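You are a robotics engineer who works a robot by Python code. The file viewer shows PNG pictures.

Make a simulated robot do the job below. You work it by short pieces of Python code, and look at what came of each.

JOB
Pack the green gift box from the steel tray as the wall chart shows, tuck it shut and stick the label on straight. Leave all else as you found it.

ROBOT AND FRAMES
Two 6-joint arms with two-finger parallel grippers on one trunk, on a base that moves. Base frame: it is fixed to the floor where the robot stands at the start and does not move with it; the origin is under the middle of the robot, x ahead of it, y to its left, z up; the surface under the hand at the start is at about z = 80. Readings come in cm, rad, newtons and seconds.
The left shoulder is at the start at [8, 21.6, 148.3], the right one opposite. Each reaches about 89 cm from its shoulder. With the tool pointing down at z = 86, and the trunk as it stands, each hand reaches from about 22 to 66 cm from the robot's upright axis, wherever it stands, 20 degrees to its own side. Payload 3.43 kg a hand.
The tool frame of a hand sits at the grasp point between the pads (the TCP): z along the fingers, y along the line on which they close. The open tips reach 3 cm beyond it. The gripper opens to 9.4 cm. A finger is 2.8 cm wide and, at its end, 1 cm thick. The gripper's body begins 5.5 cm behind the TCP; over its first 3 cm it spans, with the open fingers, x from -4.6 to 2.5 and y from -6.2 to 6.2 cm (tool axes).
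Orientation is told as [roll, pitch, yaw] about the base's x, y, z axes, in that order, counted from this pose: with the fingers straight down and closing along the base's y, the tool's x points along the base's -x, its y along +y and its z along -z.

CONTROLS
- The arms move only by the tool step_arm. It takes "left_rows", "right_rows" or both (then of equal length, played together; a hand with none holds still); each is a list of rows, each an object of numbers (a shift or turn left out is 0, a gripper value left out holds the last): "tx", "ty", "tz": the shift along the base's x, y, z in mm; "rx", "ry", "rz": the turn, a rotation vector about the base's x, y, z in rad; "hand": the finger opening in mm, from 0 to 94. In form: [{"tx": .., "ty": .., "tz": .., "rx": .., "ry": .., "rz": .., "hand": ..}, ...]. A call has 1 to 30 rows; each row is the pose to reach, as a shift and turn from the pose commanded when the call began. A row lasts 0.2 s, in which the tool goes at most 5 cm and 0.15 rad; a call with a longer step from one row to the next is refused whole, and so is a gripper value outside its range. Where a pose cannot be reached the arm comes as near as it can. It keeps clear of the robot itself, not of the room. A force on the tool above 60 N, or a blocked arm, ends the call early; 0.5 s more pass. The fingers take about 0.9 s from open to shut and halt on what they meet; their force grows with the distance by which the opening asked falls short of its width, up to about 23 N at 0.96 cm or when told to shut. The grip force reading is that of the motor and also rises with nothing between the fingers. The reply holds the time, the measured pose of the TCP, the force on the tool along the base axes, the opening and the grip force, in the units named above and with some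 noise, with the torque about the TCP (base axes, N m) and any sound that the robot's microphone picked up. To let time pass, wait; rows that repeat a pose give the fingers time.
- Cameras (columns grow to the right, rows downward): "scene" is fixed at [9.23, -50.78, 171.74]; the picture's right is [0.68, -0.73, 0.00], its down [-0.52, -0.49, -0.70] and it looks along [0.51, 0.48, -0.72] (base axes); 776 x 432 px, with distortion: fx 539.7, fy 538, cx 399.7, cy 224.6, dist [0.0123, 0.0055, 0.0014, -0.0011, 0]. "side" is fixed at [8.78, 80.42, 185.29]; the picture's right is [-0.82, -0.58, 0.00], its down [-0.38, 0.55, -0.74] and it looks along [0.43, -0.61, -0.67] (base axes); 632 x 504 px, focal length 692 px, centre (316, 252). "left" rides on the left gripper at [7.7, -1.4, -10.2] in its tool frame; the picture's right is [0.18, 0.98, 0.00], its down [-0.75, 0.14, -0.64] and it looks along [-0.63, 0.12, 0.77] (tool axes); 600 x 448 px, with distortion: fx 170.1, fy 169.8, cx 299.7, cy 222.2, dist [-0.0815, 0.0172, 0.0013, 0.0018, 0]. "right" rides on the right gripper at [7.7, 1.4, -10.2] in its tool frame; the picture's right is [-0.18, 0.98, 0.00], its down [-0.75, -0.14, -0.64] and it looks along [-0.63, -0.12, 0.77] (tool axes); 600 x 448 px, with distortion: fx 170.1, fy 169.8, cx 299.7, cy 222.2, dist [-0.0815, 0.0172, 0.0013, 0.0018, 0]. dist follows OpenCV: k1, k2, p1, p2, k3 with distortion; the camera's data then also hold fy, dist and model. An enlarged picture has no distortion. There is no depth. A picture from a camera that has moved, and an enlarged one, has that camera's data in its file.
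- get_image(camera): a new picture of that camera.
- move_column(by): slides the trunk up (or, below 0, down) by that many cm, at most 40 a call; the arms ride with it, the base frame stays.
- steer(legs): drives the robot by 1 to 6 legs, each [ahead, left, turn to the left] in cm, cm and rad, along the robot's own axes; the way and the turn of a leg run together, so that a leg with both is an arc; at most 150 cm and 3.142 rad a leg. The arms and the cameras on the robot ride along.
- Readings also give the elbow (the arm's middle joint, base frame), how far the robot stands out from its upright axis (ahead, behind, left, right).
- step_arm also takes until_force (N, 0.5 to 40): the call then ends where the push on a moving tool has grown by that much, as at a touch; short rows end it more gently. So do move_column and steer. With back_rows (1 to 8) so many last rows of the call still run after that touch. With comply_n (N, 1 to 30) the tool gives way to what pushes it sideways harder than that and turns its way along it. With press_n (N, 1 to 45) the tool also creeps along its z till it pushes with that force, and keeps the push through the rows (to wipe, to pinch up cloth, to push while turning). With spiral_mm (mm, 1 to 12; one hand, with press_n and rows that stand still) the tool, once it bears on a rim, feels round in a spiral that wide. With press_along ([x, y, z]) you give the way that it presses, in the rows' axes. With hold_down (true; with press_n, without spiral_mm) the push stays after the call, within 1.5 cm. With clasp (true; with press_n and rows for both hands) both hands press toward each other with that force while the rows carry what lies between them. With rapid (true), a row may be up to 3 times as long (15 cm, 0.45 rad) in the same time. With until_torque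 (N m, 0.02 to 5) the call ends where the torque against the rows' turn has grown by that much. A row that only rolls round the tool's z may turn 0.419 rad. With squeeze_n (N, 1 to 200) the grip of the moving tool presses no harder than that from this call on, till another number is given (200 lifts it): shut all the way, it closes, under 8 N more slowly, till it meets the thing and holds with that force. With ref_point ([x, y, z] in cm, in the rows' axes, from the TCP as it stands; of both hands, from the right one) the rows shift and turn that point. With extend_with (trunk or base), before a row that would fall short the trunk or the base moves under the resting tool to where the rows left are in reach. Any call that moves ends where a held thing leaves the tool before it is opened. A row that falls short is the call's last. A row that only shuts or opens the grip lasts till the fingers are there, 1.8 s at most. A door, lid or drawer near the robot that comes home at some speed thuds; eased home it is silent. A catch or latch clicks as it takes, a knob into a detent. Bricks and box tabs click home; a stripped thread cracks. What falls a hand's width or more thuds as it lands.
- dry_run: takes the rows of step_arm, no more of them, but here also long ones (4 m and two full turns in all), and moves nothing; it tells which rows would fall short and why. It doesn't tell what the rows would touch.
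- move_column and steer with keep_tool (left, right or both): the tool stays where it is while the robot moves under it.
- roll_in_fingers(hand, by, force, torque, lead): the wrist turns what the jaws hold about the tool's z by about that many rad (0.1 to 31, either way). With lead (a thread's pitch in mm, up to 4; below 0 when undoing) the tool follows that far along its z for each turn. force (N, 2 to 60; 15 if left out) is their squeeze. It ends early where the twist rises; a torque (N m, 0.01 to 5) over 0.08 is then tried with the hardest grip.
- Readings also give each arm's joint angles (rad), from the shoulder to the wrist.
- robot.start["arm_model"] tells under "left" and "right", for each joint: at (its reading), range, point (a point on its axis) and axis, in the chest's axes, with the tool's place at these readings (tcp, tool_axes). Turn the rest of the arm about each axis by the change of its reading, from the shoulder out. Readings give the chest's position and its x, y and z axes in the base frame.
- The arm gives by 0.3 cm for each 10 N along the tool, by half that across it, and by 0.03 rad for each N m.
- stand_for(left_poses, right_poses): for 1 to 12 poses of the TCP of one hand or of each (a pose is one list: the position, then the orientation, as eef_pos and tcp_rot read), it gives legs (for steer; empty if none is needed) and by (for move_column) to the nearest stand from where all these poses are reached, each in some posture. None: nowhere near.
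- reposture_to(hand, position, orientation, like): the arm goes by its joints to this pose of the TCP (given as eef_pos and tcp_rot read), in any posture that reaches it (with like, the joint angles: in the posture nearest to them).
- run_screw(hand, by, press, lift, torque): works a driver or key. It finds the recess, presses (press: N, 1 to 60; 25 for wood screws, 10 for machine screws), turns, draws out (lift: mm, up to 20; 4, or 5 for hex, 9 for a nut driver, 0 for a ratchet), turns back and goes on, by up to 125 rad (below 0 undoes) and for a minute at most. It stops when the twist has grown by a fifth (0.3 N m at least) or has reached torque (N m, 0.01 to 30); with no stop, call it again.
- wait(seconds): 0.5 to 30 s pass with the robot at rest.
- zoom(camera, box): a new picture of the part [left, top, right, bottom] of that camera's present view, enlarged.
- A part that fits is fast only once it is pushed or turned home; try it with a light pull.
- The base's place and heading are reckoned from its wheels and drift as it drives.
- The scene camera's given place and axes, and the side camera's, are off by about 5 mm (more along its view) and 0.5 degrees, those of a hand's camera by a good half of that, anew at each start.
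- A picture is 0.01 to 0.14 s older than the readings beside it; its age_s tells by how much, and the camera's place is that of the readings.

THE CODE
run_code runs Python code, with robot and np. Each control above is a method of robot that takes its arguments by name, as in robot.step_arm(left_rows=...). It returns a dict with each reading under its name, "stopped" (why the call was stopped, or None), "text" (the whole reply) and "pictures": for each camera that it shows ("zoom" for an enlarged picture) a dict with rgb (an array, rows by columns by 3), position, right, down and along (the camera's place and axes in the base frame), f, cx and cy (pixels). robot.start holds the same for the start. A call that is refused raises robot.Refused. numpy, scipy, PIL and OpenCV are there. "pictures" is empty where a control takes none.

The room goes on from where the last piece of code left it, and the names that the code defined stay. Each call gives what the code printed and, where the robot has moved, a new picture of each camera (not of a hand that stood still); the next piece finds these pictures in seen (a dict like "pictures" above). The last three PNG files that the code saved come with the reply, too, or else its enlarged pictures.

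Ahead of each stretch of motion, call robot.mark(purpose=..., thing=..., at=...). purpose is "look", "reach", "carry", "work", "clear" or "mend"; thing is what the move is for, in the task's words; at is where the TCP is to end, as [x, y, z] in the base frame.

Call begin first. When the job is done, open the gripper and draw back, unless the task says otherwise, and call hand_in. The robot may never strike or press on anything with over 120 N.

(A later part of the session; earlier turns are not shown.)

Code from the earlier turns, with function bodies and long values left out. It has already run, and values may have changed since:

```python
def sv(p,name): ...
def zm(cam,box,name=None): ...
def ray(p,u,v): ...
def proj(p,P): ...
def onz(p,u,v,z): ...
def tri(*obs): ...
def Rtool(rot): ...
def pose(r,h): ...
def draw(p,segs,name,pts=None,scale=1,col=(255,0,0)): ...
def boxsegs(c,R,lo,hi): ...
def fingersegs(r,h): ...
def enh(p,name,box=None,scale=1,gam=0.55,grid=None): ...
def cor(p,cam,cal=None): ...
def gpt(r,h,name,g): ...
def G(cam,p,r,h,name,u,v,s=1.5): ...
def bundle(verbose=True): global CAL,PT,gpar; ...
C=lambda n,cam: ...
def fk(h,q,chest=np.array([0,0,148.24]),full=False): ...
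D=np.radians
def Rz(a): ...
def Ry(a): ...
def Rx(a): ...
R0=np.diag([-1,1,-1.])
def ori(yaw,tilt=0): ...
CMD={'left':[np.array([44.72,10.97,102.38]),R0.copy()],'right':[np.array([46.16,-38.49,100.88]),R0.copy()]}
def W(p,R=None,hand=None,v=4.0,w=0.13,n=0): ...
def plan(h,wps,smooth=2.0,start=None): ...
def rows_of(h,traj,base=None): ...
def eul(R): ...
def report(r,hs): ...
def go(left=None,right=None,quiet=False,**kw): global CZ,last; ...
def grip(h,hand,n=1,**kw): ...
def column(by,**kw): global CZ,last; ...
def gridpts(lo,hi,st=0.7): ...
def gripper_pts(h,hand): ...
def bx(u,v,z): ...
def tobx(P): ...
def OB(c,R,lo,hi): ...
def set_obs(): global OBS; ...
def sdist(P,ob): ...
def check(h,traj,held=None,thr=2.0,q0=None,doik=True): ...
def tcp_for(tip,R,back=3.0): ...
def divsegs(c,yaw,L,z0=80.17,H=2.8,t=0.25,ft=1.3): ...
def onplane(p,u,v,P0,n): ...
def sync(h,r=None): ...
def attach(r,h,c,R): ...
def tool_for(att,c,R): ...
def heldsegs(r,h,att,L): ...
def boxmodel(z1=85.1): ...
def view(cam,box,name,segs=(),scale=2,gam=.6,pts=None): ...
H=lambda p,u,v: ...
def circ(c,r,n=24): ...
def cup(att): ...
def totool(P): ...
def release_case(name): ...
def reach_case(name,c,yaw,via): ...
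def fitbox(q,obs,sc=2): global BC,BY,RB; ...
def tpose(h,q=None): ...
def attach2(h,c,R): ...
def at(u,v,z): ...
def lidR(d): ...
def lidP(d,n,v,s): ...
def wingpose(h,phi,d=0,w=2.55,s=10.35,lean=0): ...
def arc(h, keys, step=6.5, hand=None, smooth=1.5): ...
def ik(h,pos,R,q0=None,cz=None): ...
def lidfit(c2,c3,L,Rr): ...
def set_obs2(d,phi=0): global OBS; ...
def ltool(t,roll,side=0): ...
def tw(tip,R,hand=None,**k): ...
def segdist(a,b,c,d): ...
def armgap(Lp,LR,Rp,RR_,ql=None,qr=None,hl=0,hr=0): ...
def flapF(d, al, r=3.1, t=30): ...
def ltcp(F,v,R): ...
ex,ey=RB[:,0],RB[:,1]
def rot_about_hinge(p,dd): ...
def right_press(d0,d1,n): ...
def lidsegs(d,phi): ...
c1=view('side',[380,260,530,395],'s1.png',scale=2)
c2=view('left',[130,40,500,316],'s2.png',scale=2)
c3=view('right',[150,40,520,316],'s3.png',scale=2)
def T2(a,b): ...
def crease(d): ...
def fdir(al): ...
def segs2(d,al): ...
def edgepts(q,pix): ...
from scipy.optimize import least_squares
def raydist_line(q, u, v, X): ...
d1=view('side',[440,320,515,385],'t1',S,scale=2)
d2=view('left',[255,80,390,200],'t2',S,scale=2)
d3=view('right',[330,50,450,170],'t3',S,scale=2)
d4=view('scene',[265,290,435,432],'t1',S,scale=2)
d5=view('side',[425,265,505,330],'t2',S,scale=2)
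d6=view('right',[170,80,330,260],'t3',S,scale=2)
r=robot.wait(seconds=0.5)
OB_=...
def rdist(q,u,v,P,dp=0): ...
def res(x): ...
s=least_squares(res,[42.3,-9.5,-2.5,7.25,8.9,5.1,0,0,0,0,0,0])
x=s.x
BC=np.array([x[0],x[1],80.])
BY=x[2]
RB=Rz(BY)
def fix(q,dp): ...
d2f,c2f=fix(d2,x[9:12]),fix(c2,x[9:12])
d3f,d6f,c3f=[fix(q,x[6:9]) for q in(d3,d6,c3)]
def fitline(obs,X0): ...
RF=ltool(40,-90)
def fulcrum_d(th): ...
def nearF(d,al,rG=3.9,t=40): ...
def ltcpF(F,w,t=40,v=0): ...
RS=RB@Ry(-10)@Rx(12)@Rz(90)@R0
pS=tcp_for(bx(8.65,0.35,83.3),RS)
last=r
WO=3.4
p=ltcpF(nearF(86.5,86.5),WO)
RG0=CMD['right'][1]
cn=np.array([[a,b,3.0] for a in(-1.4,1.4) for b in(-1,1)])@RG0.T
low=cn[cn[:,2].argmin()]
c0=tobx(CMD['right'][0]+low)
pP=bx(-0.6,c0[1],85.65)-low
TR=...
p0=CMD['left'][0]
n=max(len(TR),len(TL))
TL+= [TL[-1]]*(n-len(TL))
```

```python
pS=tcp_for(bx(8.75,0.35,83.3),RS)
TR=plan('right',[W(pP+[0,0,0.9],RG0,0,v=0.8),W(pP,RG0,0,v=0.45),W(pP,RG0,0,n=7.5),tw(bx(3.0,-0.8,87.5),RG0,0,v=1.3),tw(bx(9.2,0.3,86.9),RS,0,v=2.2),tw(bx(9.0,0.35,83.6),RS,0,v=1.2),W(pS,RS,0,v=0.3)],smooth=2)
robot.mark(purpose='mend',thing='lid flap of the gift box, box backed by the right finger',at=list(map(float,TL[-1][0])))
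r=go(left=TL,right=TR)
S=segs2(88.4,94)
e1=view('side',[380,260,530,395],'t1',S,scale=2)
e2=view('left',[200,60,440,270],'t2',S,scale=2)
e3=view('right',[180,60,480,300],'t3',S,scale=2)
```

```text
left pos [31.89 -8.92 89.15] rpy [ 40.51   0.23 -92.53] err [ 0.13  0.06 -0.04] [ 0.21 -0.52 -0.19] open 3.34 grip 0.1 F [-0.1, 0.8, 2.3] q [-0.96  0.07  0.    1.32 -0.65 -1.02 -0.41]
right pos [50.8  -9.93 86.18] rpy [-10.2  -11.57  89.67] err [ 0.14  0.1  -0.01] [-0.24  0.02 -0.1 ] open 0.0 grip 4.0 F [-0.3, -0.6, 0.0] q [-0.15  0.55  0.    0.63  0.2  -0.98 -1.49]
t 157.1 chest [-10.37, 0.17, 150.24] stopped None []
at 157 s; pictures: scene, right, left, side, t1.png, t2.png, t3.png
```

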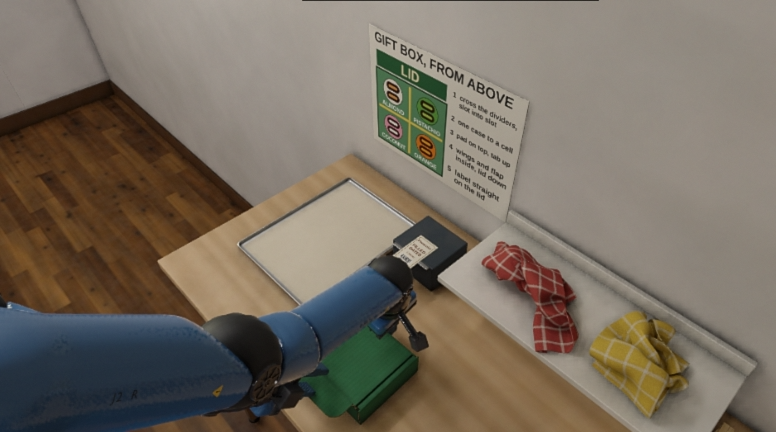

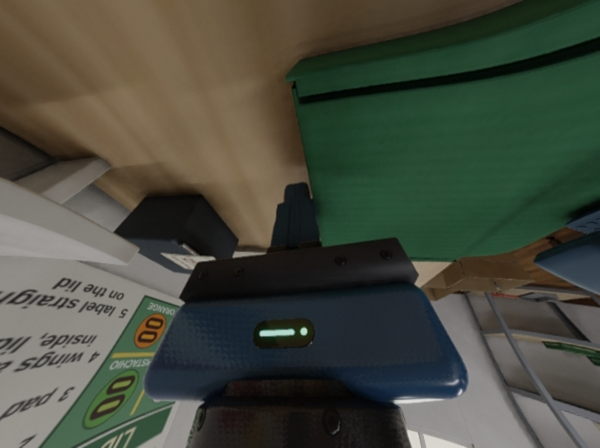

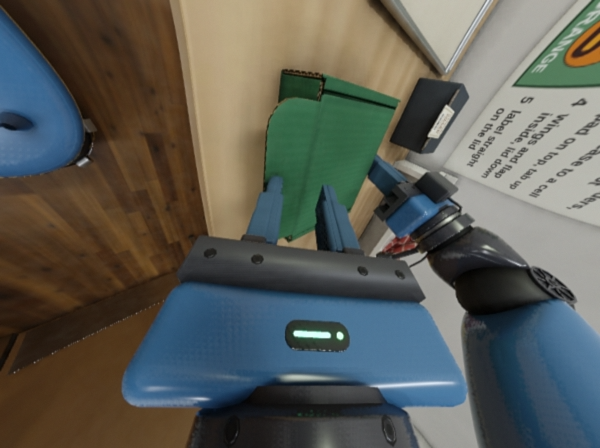

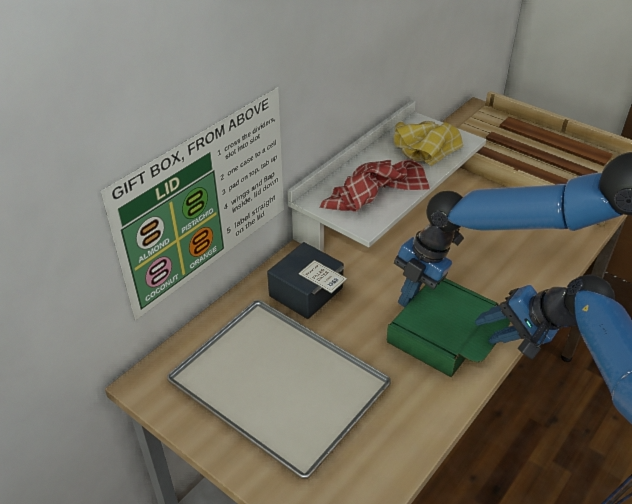

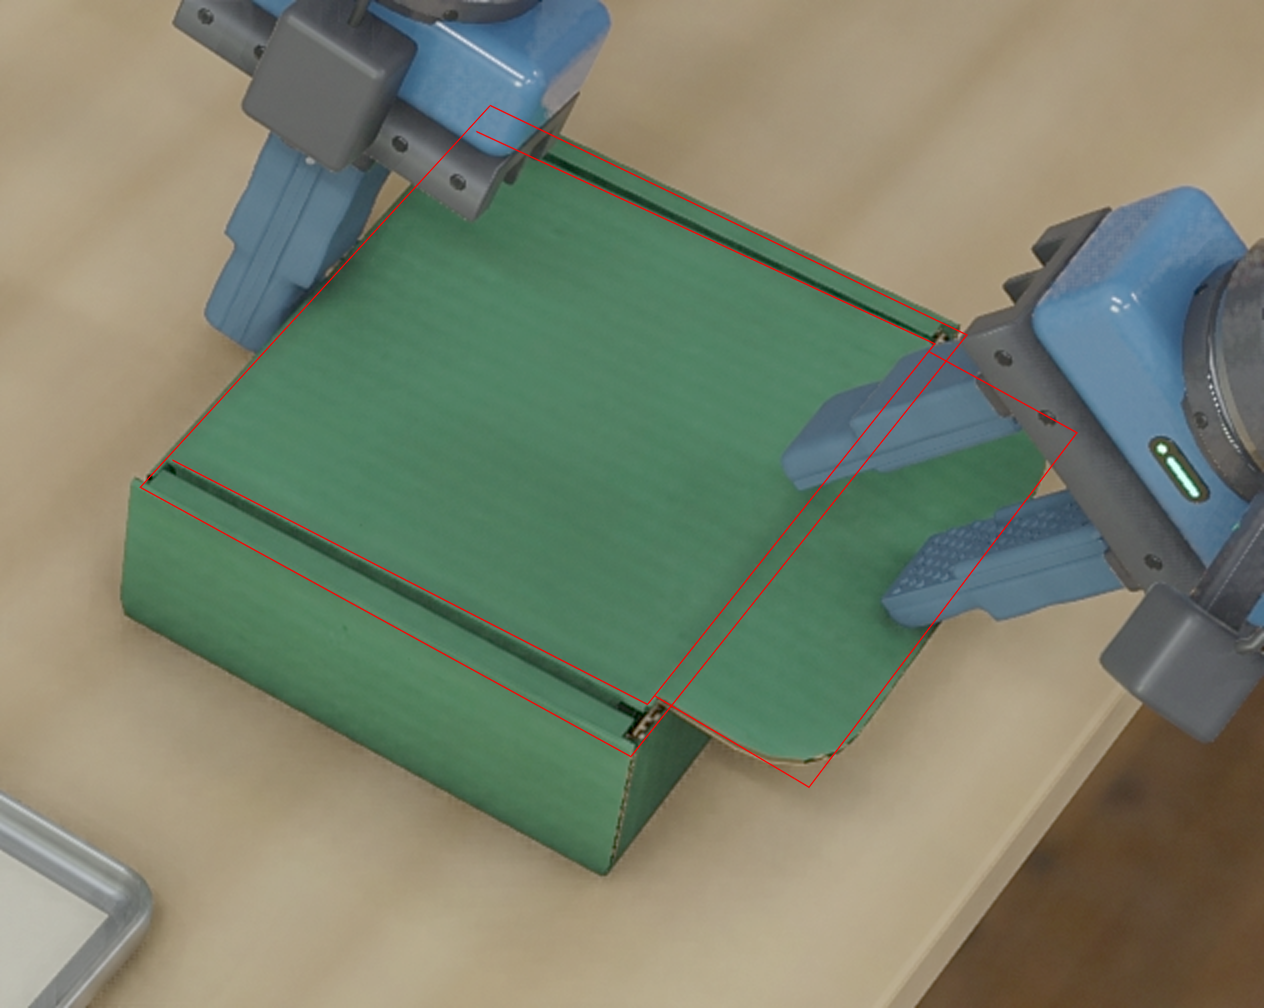

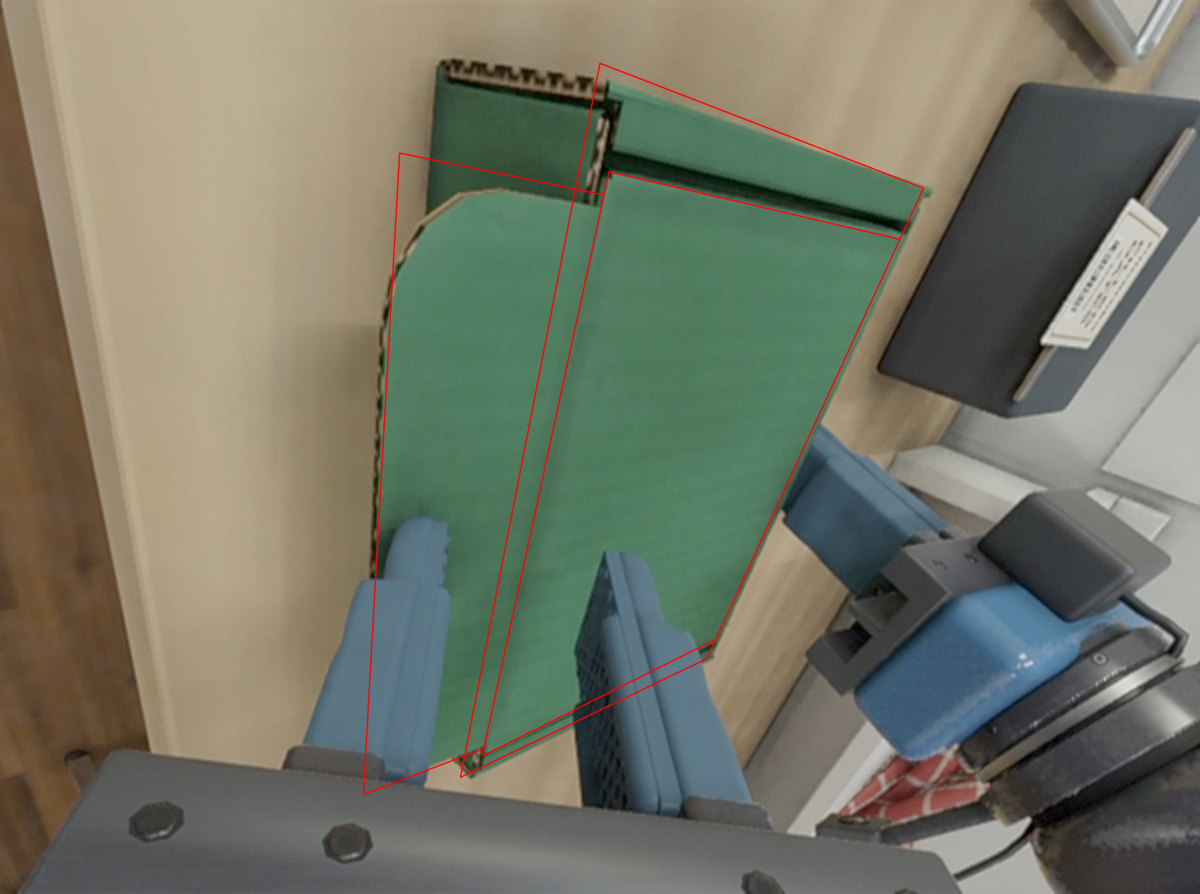

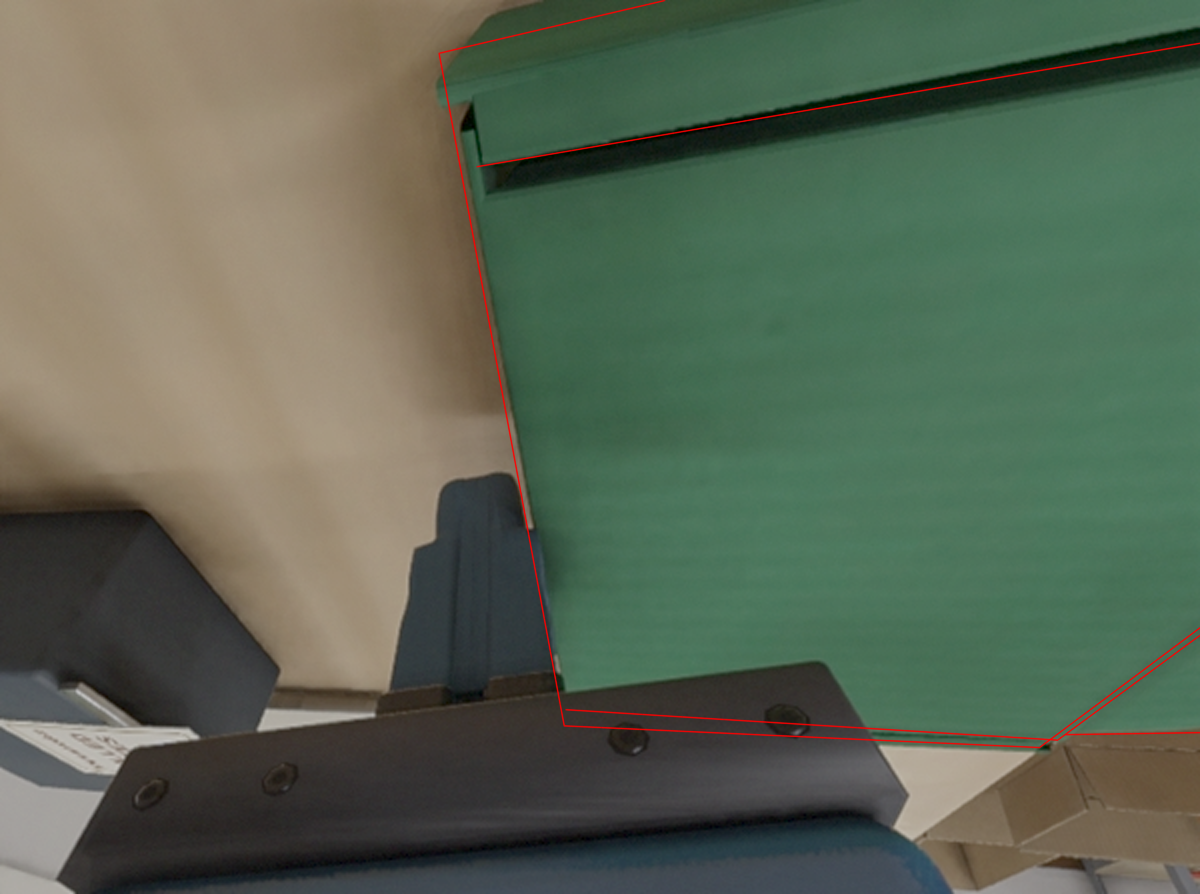

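```python
def jointfit(OBs,right=(),left=(),upd=True):
    global BC,BY,RB
    def res(x):
        R=Rz(x[2]); out=[]
        for q,u,v,(a,b,c) in OBs:
            P=np.array([x[0],x[1],80+c*5.15])+R@[a*7.27,b*8.84,0]
            dp=x[3:6] if any(q is k for k in right) else (x[6:9] if any(q is k for k in left) else 0)
            out+=list(rdist(q,u,v,P,dp))
        return out+list(x[3:9]*0.4)
    s=least_squares(res,[BC[0],BC[1],BY,0,0,0,0,0,0]); x=s.x; print('box',x[:3],'right bias',x[3:6],'left bias',x[6:9]); print(np.linalg.norm(np.reshape(s.fun[:-6],(-1,3)),axis=1))
    if upd: BC=np.array([x[0],x[1],80.]); BY=x[2]; RB=Rz(BY); set_obs()
    return x
x=jointfit([(e1,133,478,(1,1,1)),(e1,123,606,(1,1,0)),(e1,633,745,(-1,1,1)),(e1,606,874,(-1,1,0)),(e1,961,326,(-1,-1,1)),
(e2,441,62,(-1,1,0)),(e2,606,82,(-1,1,1)),(e2,932,190,(1,1,1)),(e2,468,775,(-1,-1,1)),(e3,437,88,(1,-1,1)),(e3,487,17,(1,-1,0))],right=[e3],left=[e2])
def Fnow(w=3.4):
    p,R=pose(last,'left'); return tobx(p+3*R[:,2])[[0,2]]-w/2*np.array([np.cos(D(40)),np.sin(D(40))])
print('F now',Fnow(),'model',nearF(88.4,94))
seq=[(fulcrum_d(t)-0.2,90+t) for t in(10,17,24,31,38,44)]+[(85.4,140),(84.3,145)]
TL=plan('left',[W(ltcpF(nearF(d,a),WO),RF,34,v=0.35) for d,a in seq],smooth=1)
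robot.mark(purpose='work',thing='lid flap of the gift box',at=list(map(float,TL[-1][0])))
r=go(left=TL,until_force=15)
print(r['right_contact_force'],'F now',Fnow(),'model',nearF(*seq[-1]))
S=segs2(*seq[-1])
e1=view('side',[380,260,530,395],'t1',S,scale=2)
e2=view('left',[200,60,440,270],'t2',S,scale=2)
```

```text
box [42.66 -9.46 -2.06] right bias [ 0.1  -0.29  0.01] left bias [-0.06 -0.07 -0.07]
[0.06 0.05 0.02 0.01 0.09 0.12 0.05 0.07 0.06 0.06 0.06]
F now [-10.14  85.78] model [-10.06  85.79]
left pos [33.18 -9.14 87.37] rpy [ 40.05   0.4  -92.48] err [-0.24 -0.01  0.02] [ 0.4  -0.07 -0.13] open 3.41 grip 0.1 F [-4.7, -1.1, 5.8] q [-0.93  0.12  0.    1.2  -0.67 -0.95 -0.39]
t 159.3 chest [-10.43, 0.15, 150.24] stopped None []
[2.6, -0.8, -0.5] F now [-8.86 83.98] model [-8.62 83.96]
at 159 s; pictures: scene, left, side, t1.png, t2.png
```

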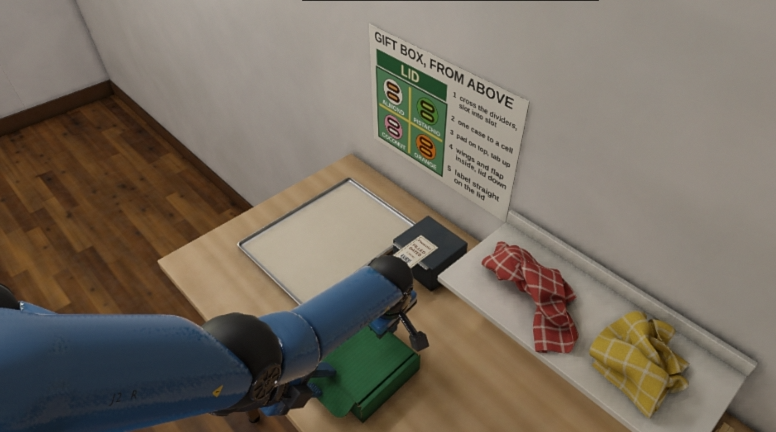

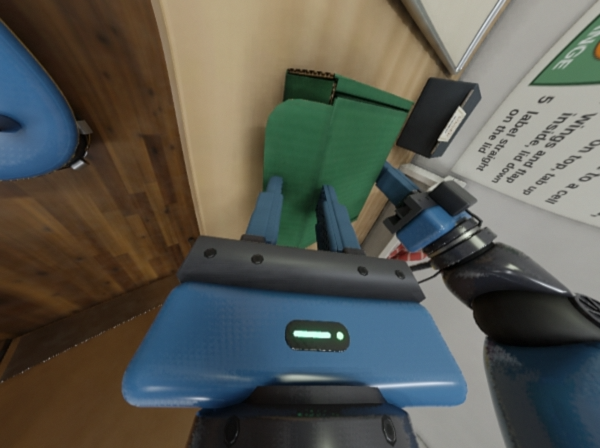

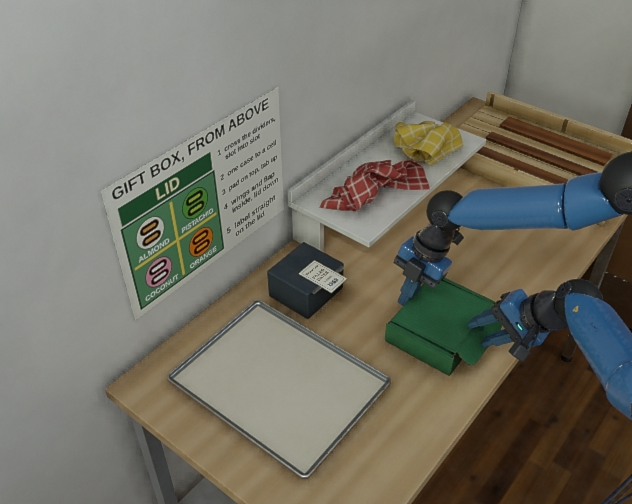

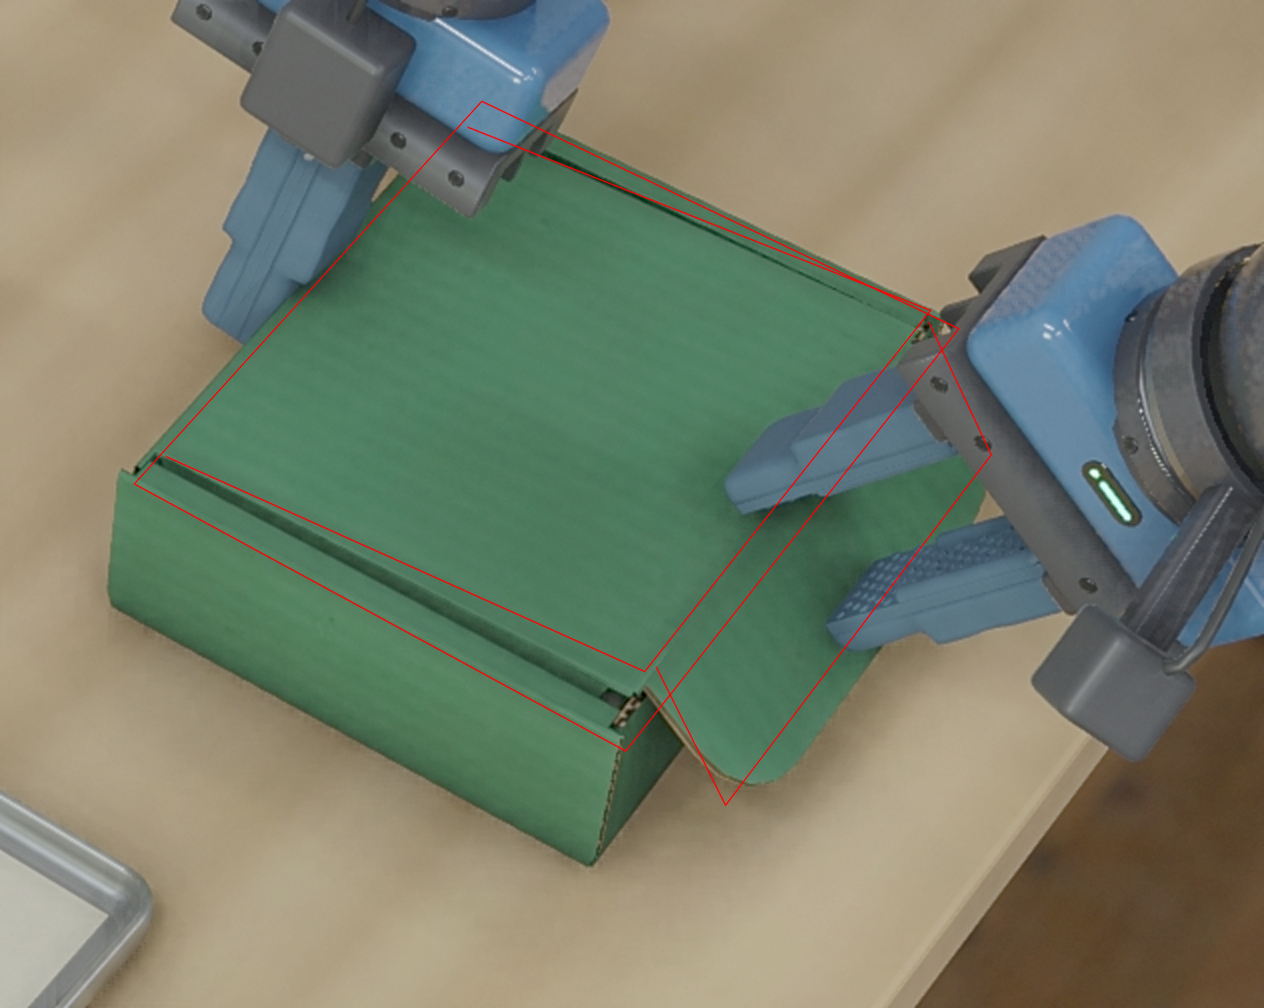

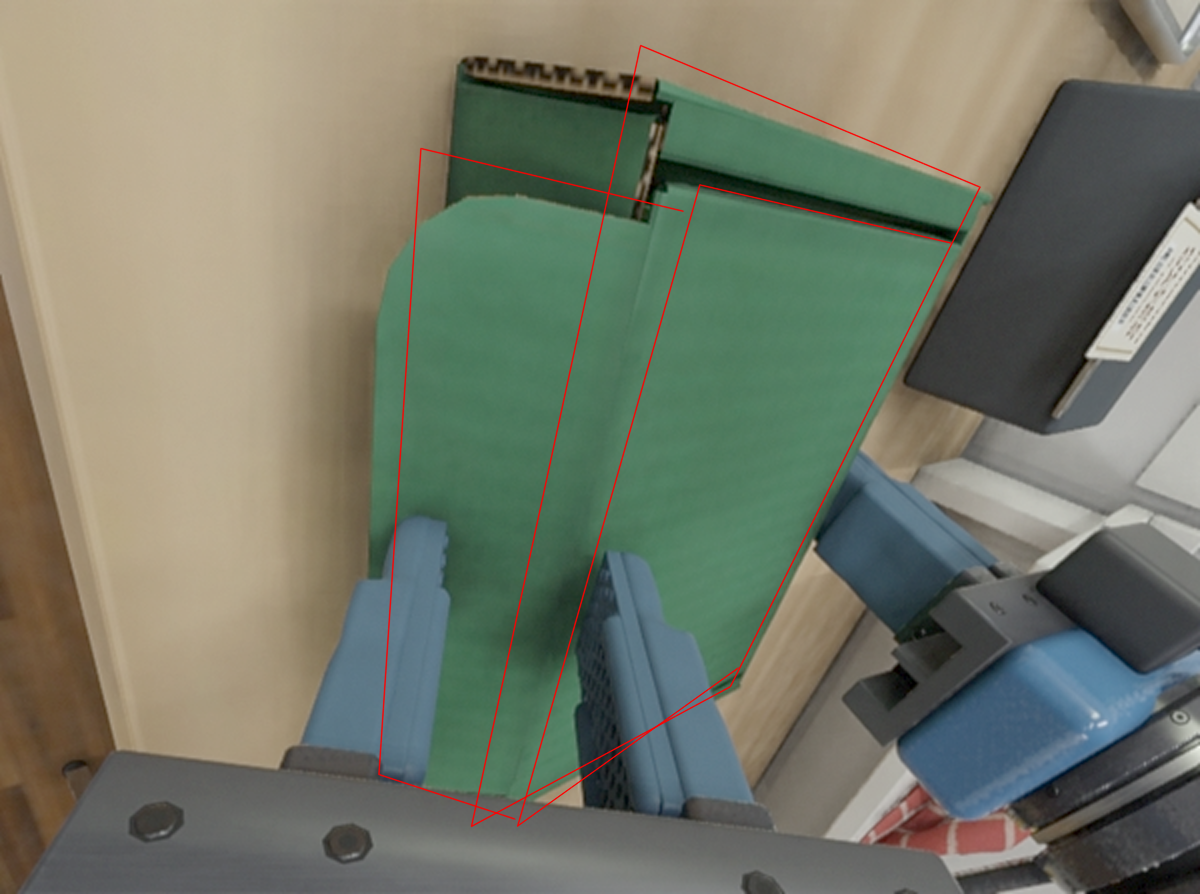

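```python
e3=view('right',[180,60,480,300],'t3',S,scale=2)
e4=view('scene',[300,310,430,432],'t4',S,scale=2)
e5=view('side',[440,320,515,385],'t5',S,scale=2)
```

```text
at 159 s; pictures: t3.png, t4.png, t5.png
```

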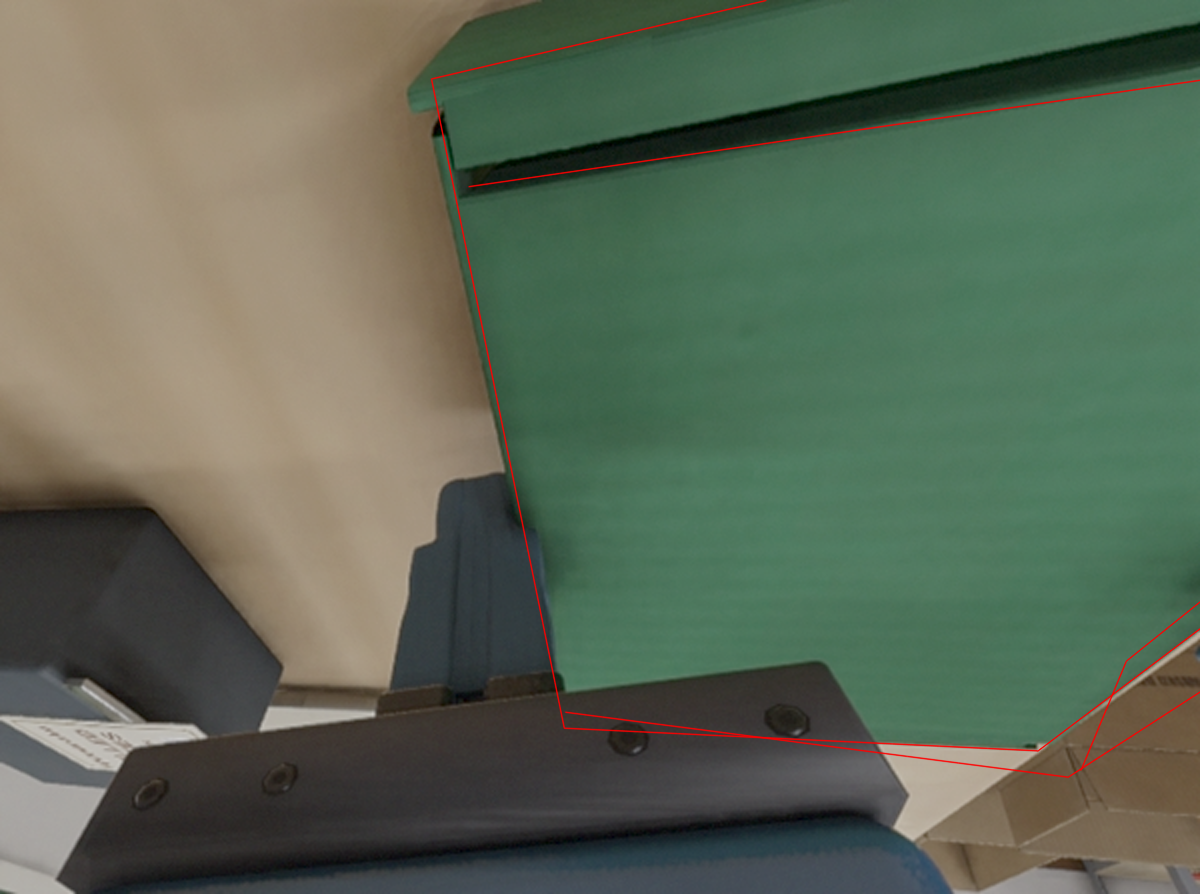

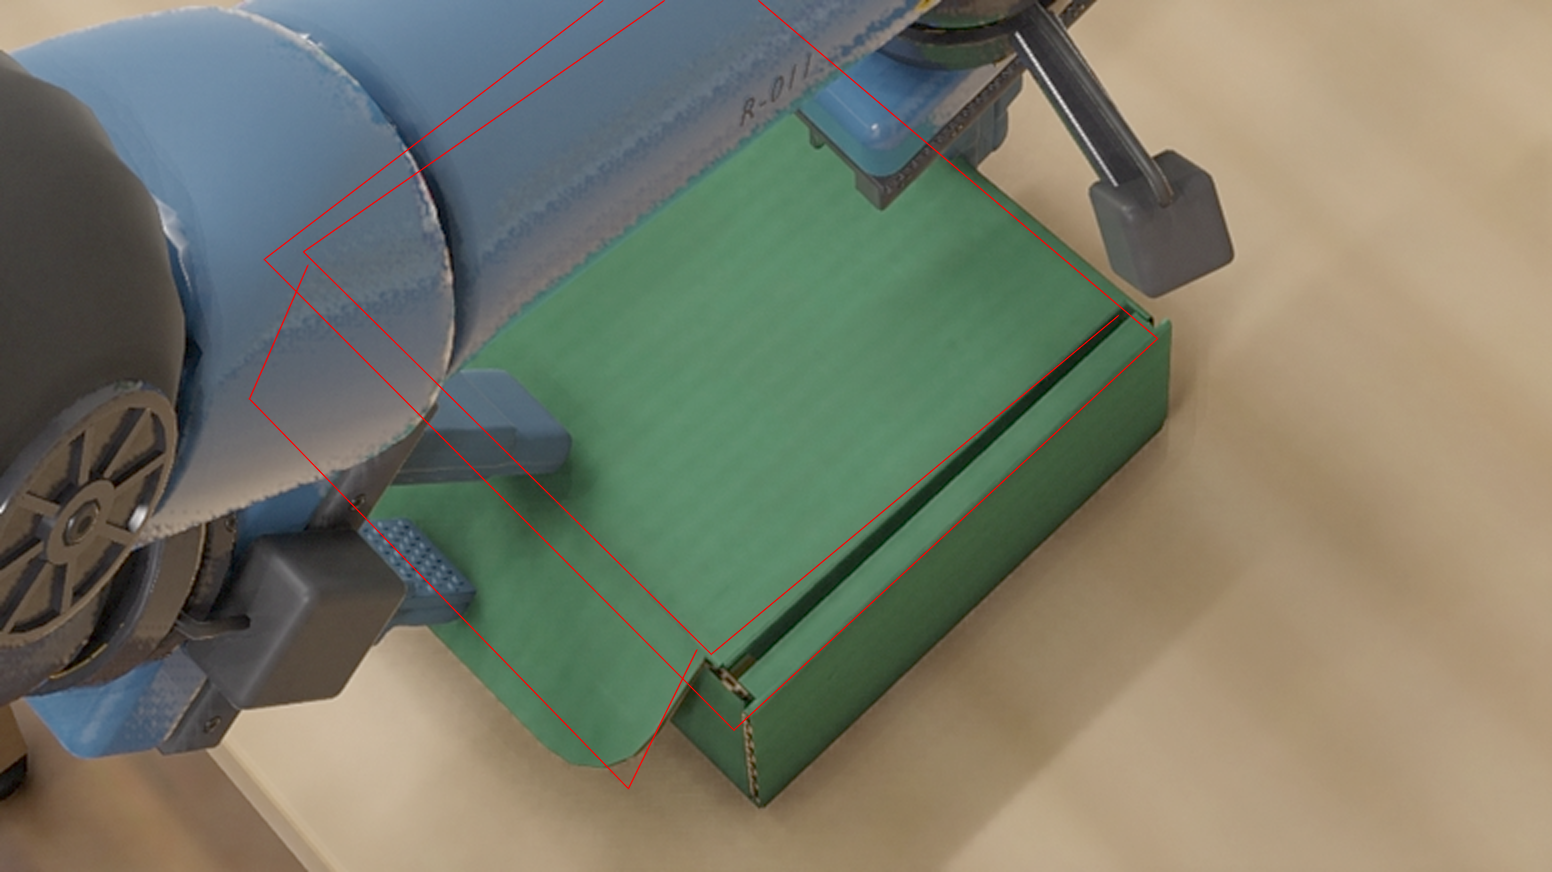

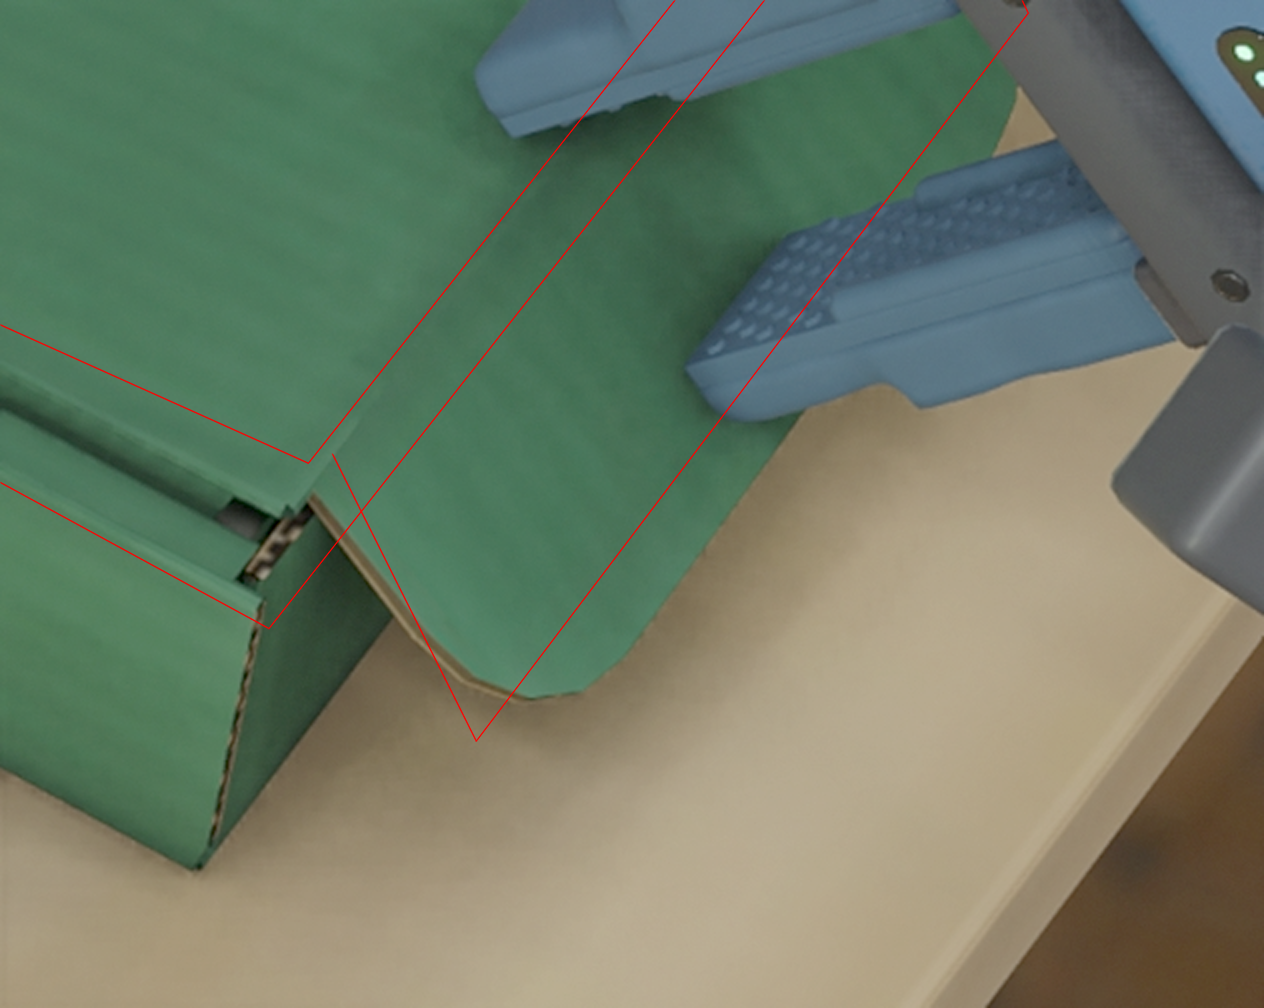

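```python
x=jointfit([(e1,119,470,(1,1,1)),(e1,109,600,(1,1,0)),(e5,263,606,(-1,1,1)),(e5,197,870,(-1,1,0)),(e4,747,712,(-1,-1,1)),(e4,762,807,(-1,-1,0)),(e4,1170,320,(1,-1,1)),(e4,1168,420,(1,-1,0)),
(e2,462,60,(-1,1,0)),(e2,658,80,(-1,1,1)),(e2,990,199,(1,1,1)),(e3,408,95,(1,-1,1)),(e3,466,23,(1,-1,0))],right=[e3],left=[e2])
e2f=fix(e2,x[6:9])
print('flap top edge',fitline([(e5,700,555),(e5,790,432),(e2f,371,500),(e2f,375,370),(e4,450,651),(e4,520,720)],[-10,83]))
print('crease',fitline([(e5,312,493),(e2f,649,222),(e4,709,661)],[-7,86]))
print('F now',Fnow())
print('F seen',tobx(tri(H(e5,687,368),H(e2f,447,524))[0]), tobx(onplane(*H(e4,476,592),bx(0,-1.2,0),ey)) if True else '')
print('E seen',tobx(tri(H(e5,513,137),H(e2f,606,552))[0]))
p,R=pose(last,'right'); print('right tips',tobx(p+3*R[:,2]))
```

```text
box [43.17 -9.46 -1.57] right bias [ 0.15 -0.03  0.07] left bias [-0.09  0.09 -0.1 ]
[0.05 0.08 0.16 0.06 0.07 0.04 0.01 0.15 0.07 0.08 0.05 0.08 0.05]
flap top edge (array([-10.63,  82.84]), array([ 0.01,  0.01, -0.  ,  0.  ,  0.01, -0.03]))
crease (array([-7.18, 85.5 ]), array([-0.01, -0.  ,  0.01]))
F now [-9.36 83.98]
F seen [-9.41  1.44 83.87] [-9.31 -1.03 83.28]
E seen [-6.62  1.32 86.1 ]
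right tips [ 8.35  0.29 83.34]
at 159 s; pictures: none, as the robot has not moved
```

```python
LL=13.93
def F2(d,al,r=2.95,o=0.2):
    e,n=fdir(al); return crease(d)+r*e+o*n
print(F2(87.6,127.6))
RF=ltool(40,-90)
off=np.array([0.35,0])
seq=[(86.9,132,37.4),(86.2,136,40.8),(85.4,140,44.2),(84.4,144.5,44.2),(83.2,148,44.2),(81.5,151.5,44.2),(79.3,154,44.2),(76.8,156,44.2),(74.2,157.5,44.2),(71.7,159,44.2),(69.5,161,44.2),(68.5,162.5,44.2)]
TL=[(ltcpF(F2(d,a)+off,w/10,v=0.1),RF,w) for d,a,w in seq]
for (d,a,w),t in zip(seq,TL): print(d,a,F2(d,a),t[0])
print(CMD['left'][0])
robot.mark(purpose='work',thing='lid flap of the gift box',at=list(map(float,TL[-1][0])))
r=go(left=TL,until_force=22)
WO=4.42
print(r['right_contact_force'],'F now',Fnow(WO),'model',F2(*seq[-1][:2]))
S=segs2(*seq[-1][:2])
e1=view('side',[380,260,530,395],'t1',S,scale=2)
e2=view('left',[200,60,440,270],'t2',S,scale=2)
e4=view('scene',[300,310,430,432],'t4',S,scale=2)
```

```text
[-9.33 83.89]
86.9 132 [-9.19 83.88] [33.84 -9.11 87.38]
86.2 136 [-9.04 83.89] [34.12 -9.11 87.5 ]
85.4 140 [-8.88 83.94] [34.4  -9.12 87.65]
84.4 144.5 [-8.69 84.02] [34.6  -9.13 87.74]
83.2 148 [-8.51 84.2 ] [34.77 -9.13 87.92]
81.5 151.5 [-8.31 84.51] [34.98 -9.14 88.23]
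79.3 154 [-8.11 84.97] [35.18 -9.14 88.69]
76.8 156 [-7.89 85.52] [35.39 -9.15 89.24]
74.2 157.5 [-7.67 86.09] [35.62 -9.15 89.81]
71.7 159 [-7.42 86.64] [35.87 -9.16 90.36]
69.5 161 [-7.15 87.1 ] [36.14 -9.17 90.82]
68.5 162.5 [-6.99 87.3 ] [36.3  -9.17 91.02]
[33.42 -9.13 87.35]
left pos [36.51 -9.12 90.95] rpy [ 40.34   0.34 -91.5 ] err [ 0.21  0.05 -0.07] [ 0.33 -0.35  0.07] open 4.46 grip 0.1 F [-0.2, 0.0, -0.6] q [-0.87  0.14  0.    1.28 -0.61 -1.   -0.5 ]
t 162.3 chest [-10.32, 0.0, 150.29] stopped None []
[0.4, -0.5, 1.0] F now [-6.42 87.24] model [-6.99 87.3 ]
at 162 s; pictures: scene, left, side, t1.png, t2.png, t4.png
```

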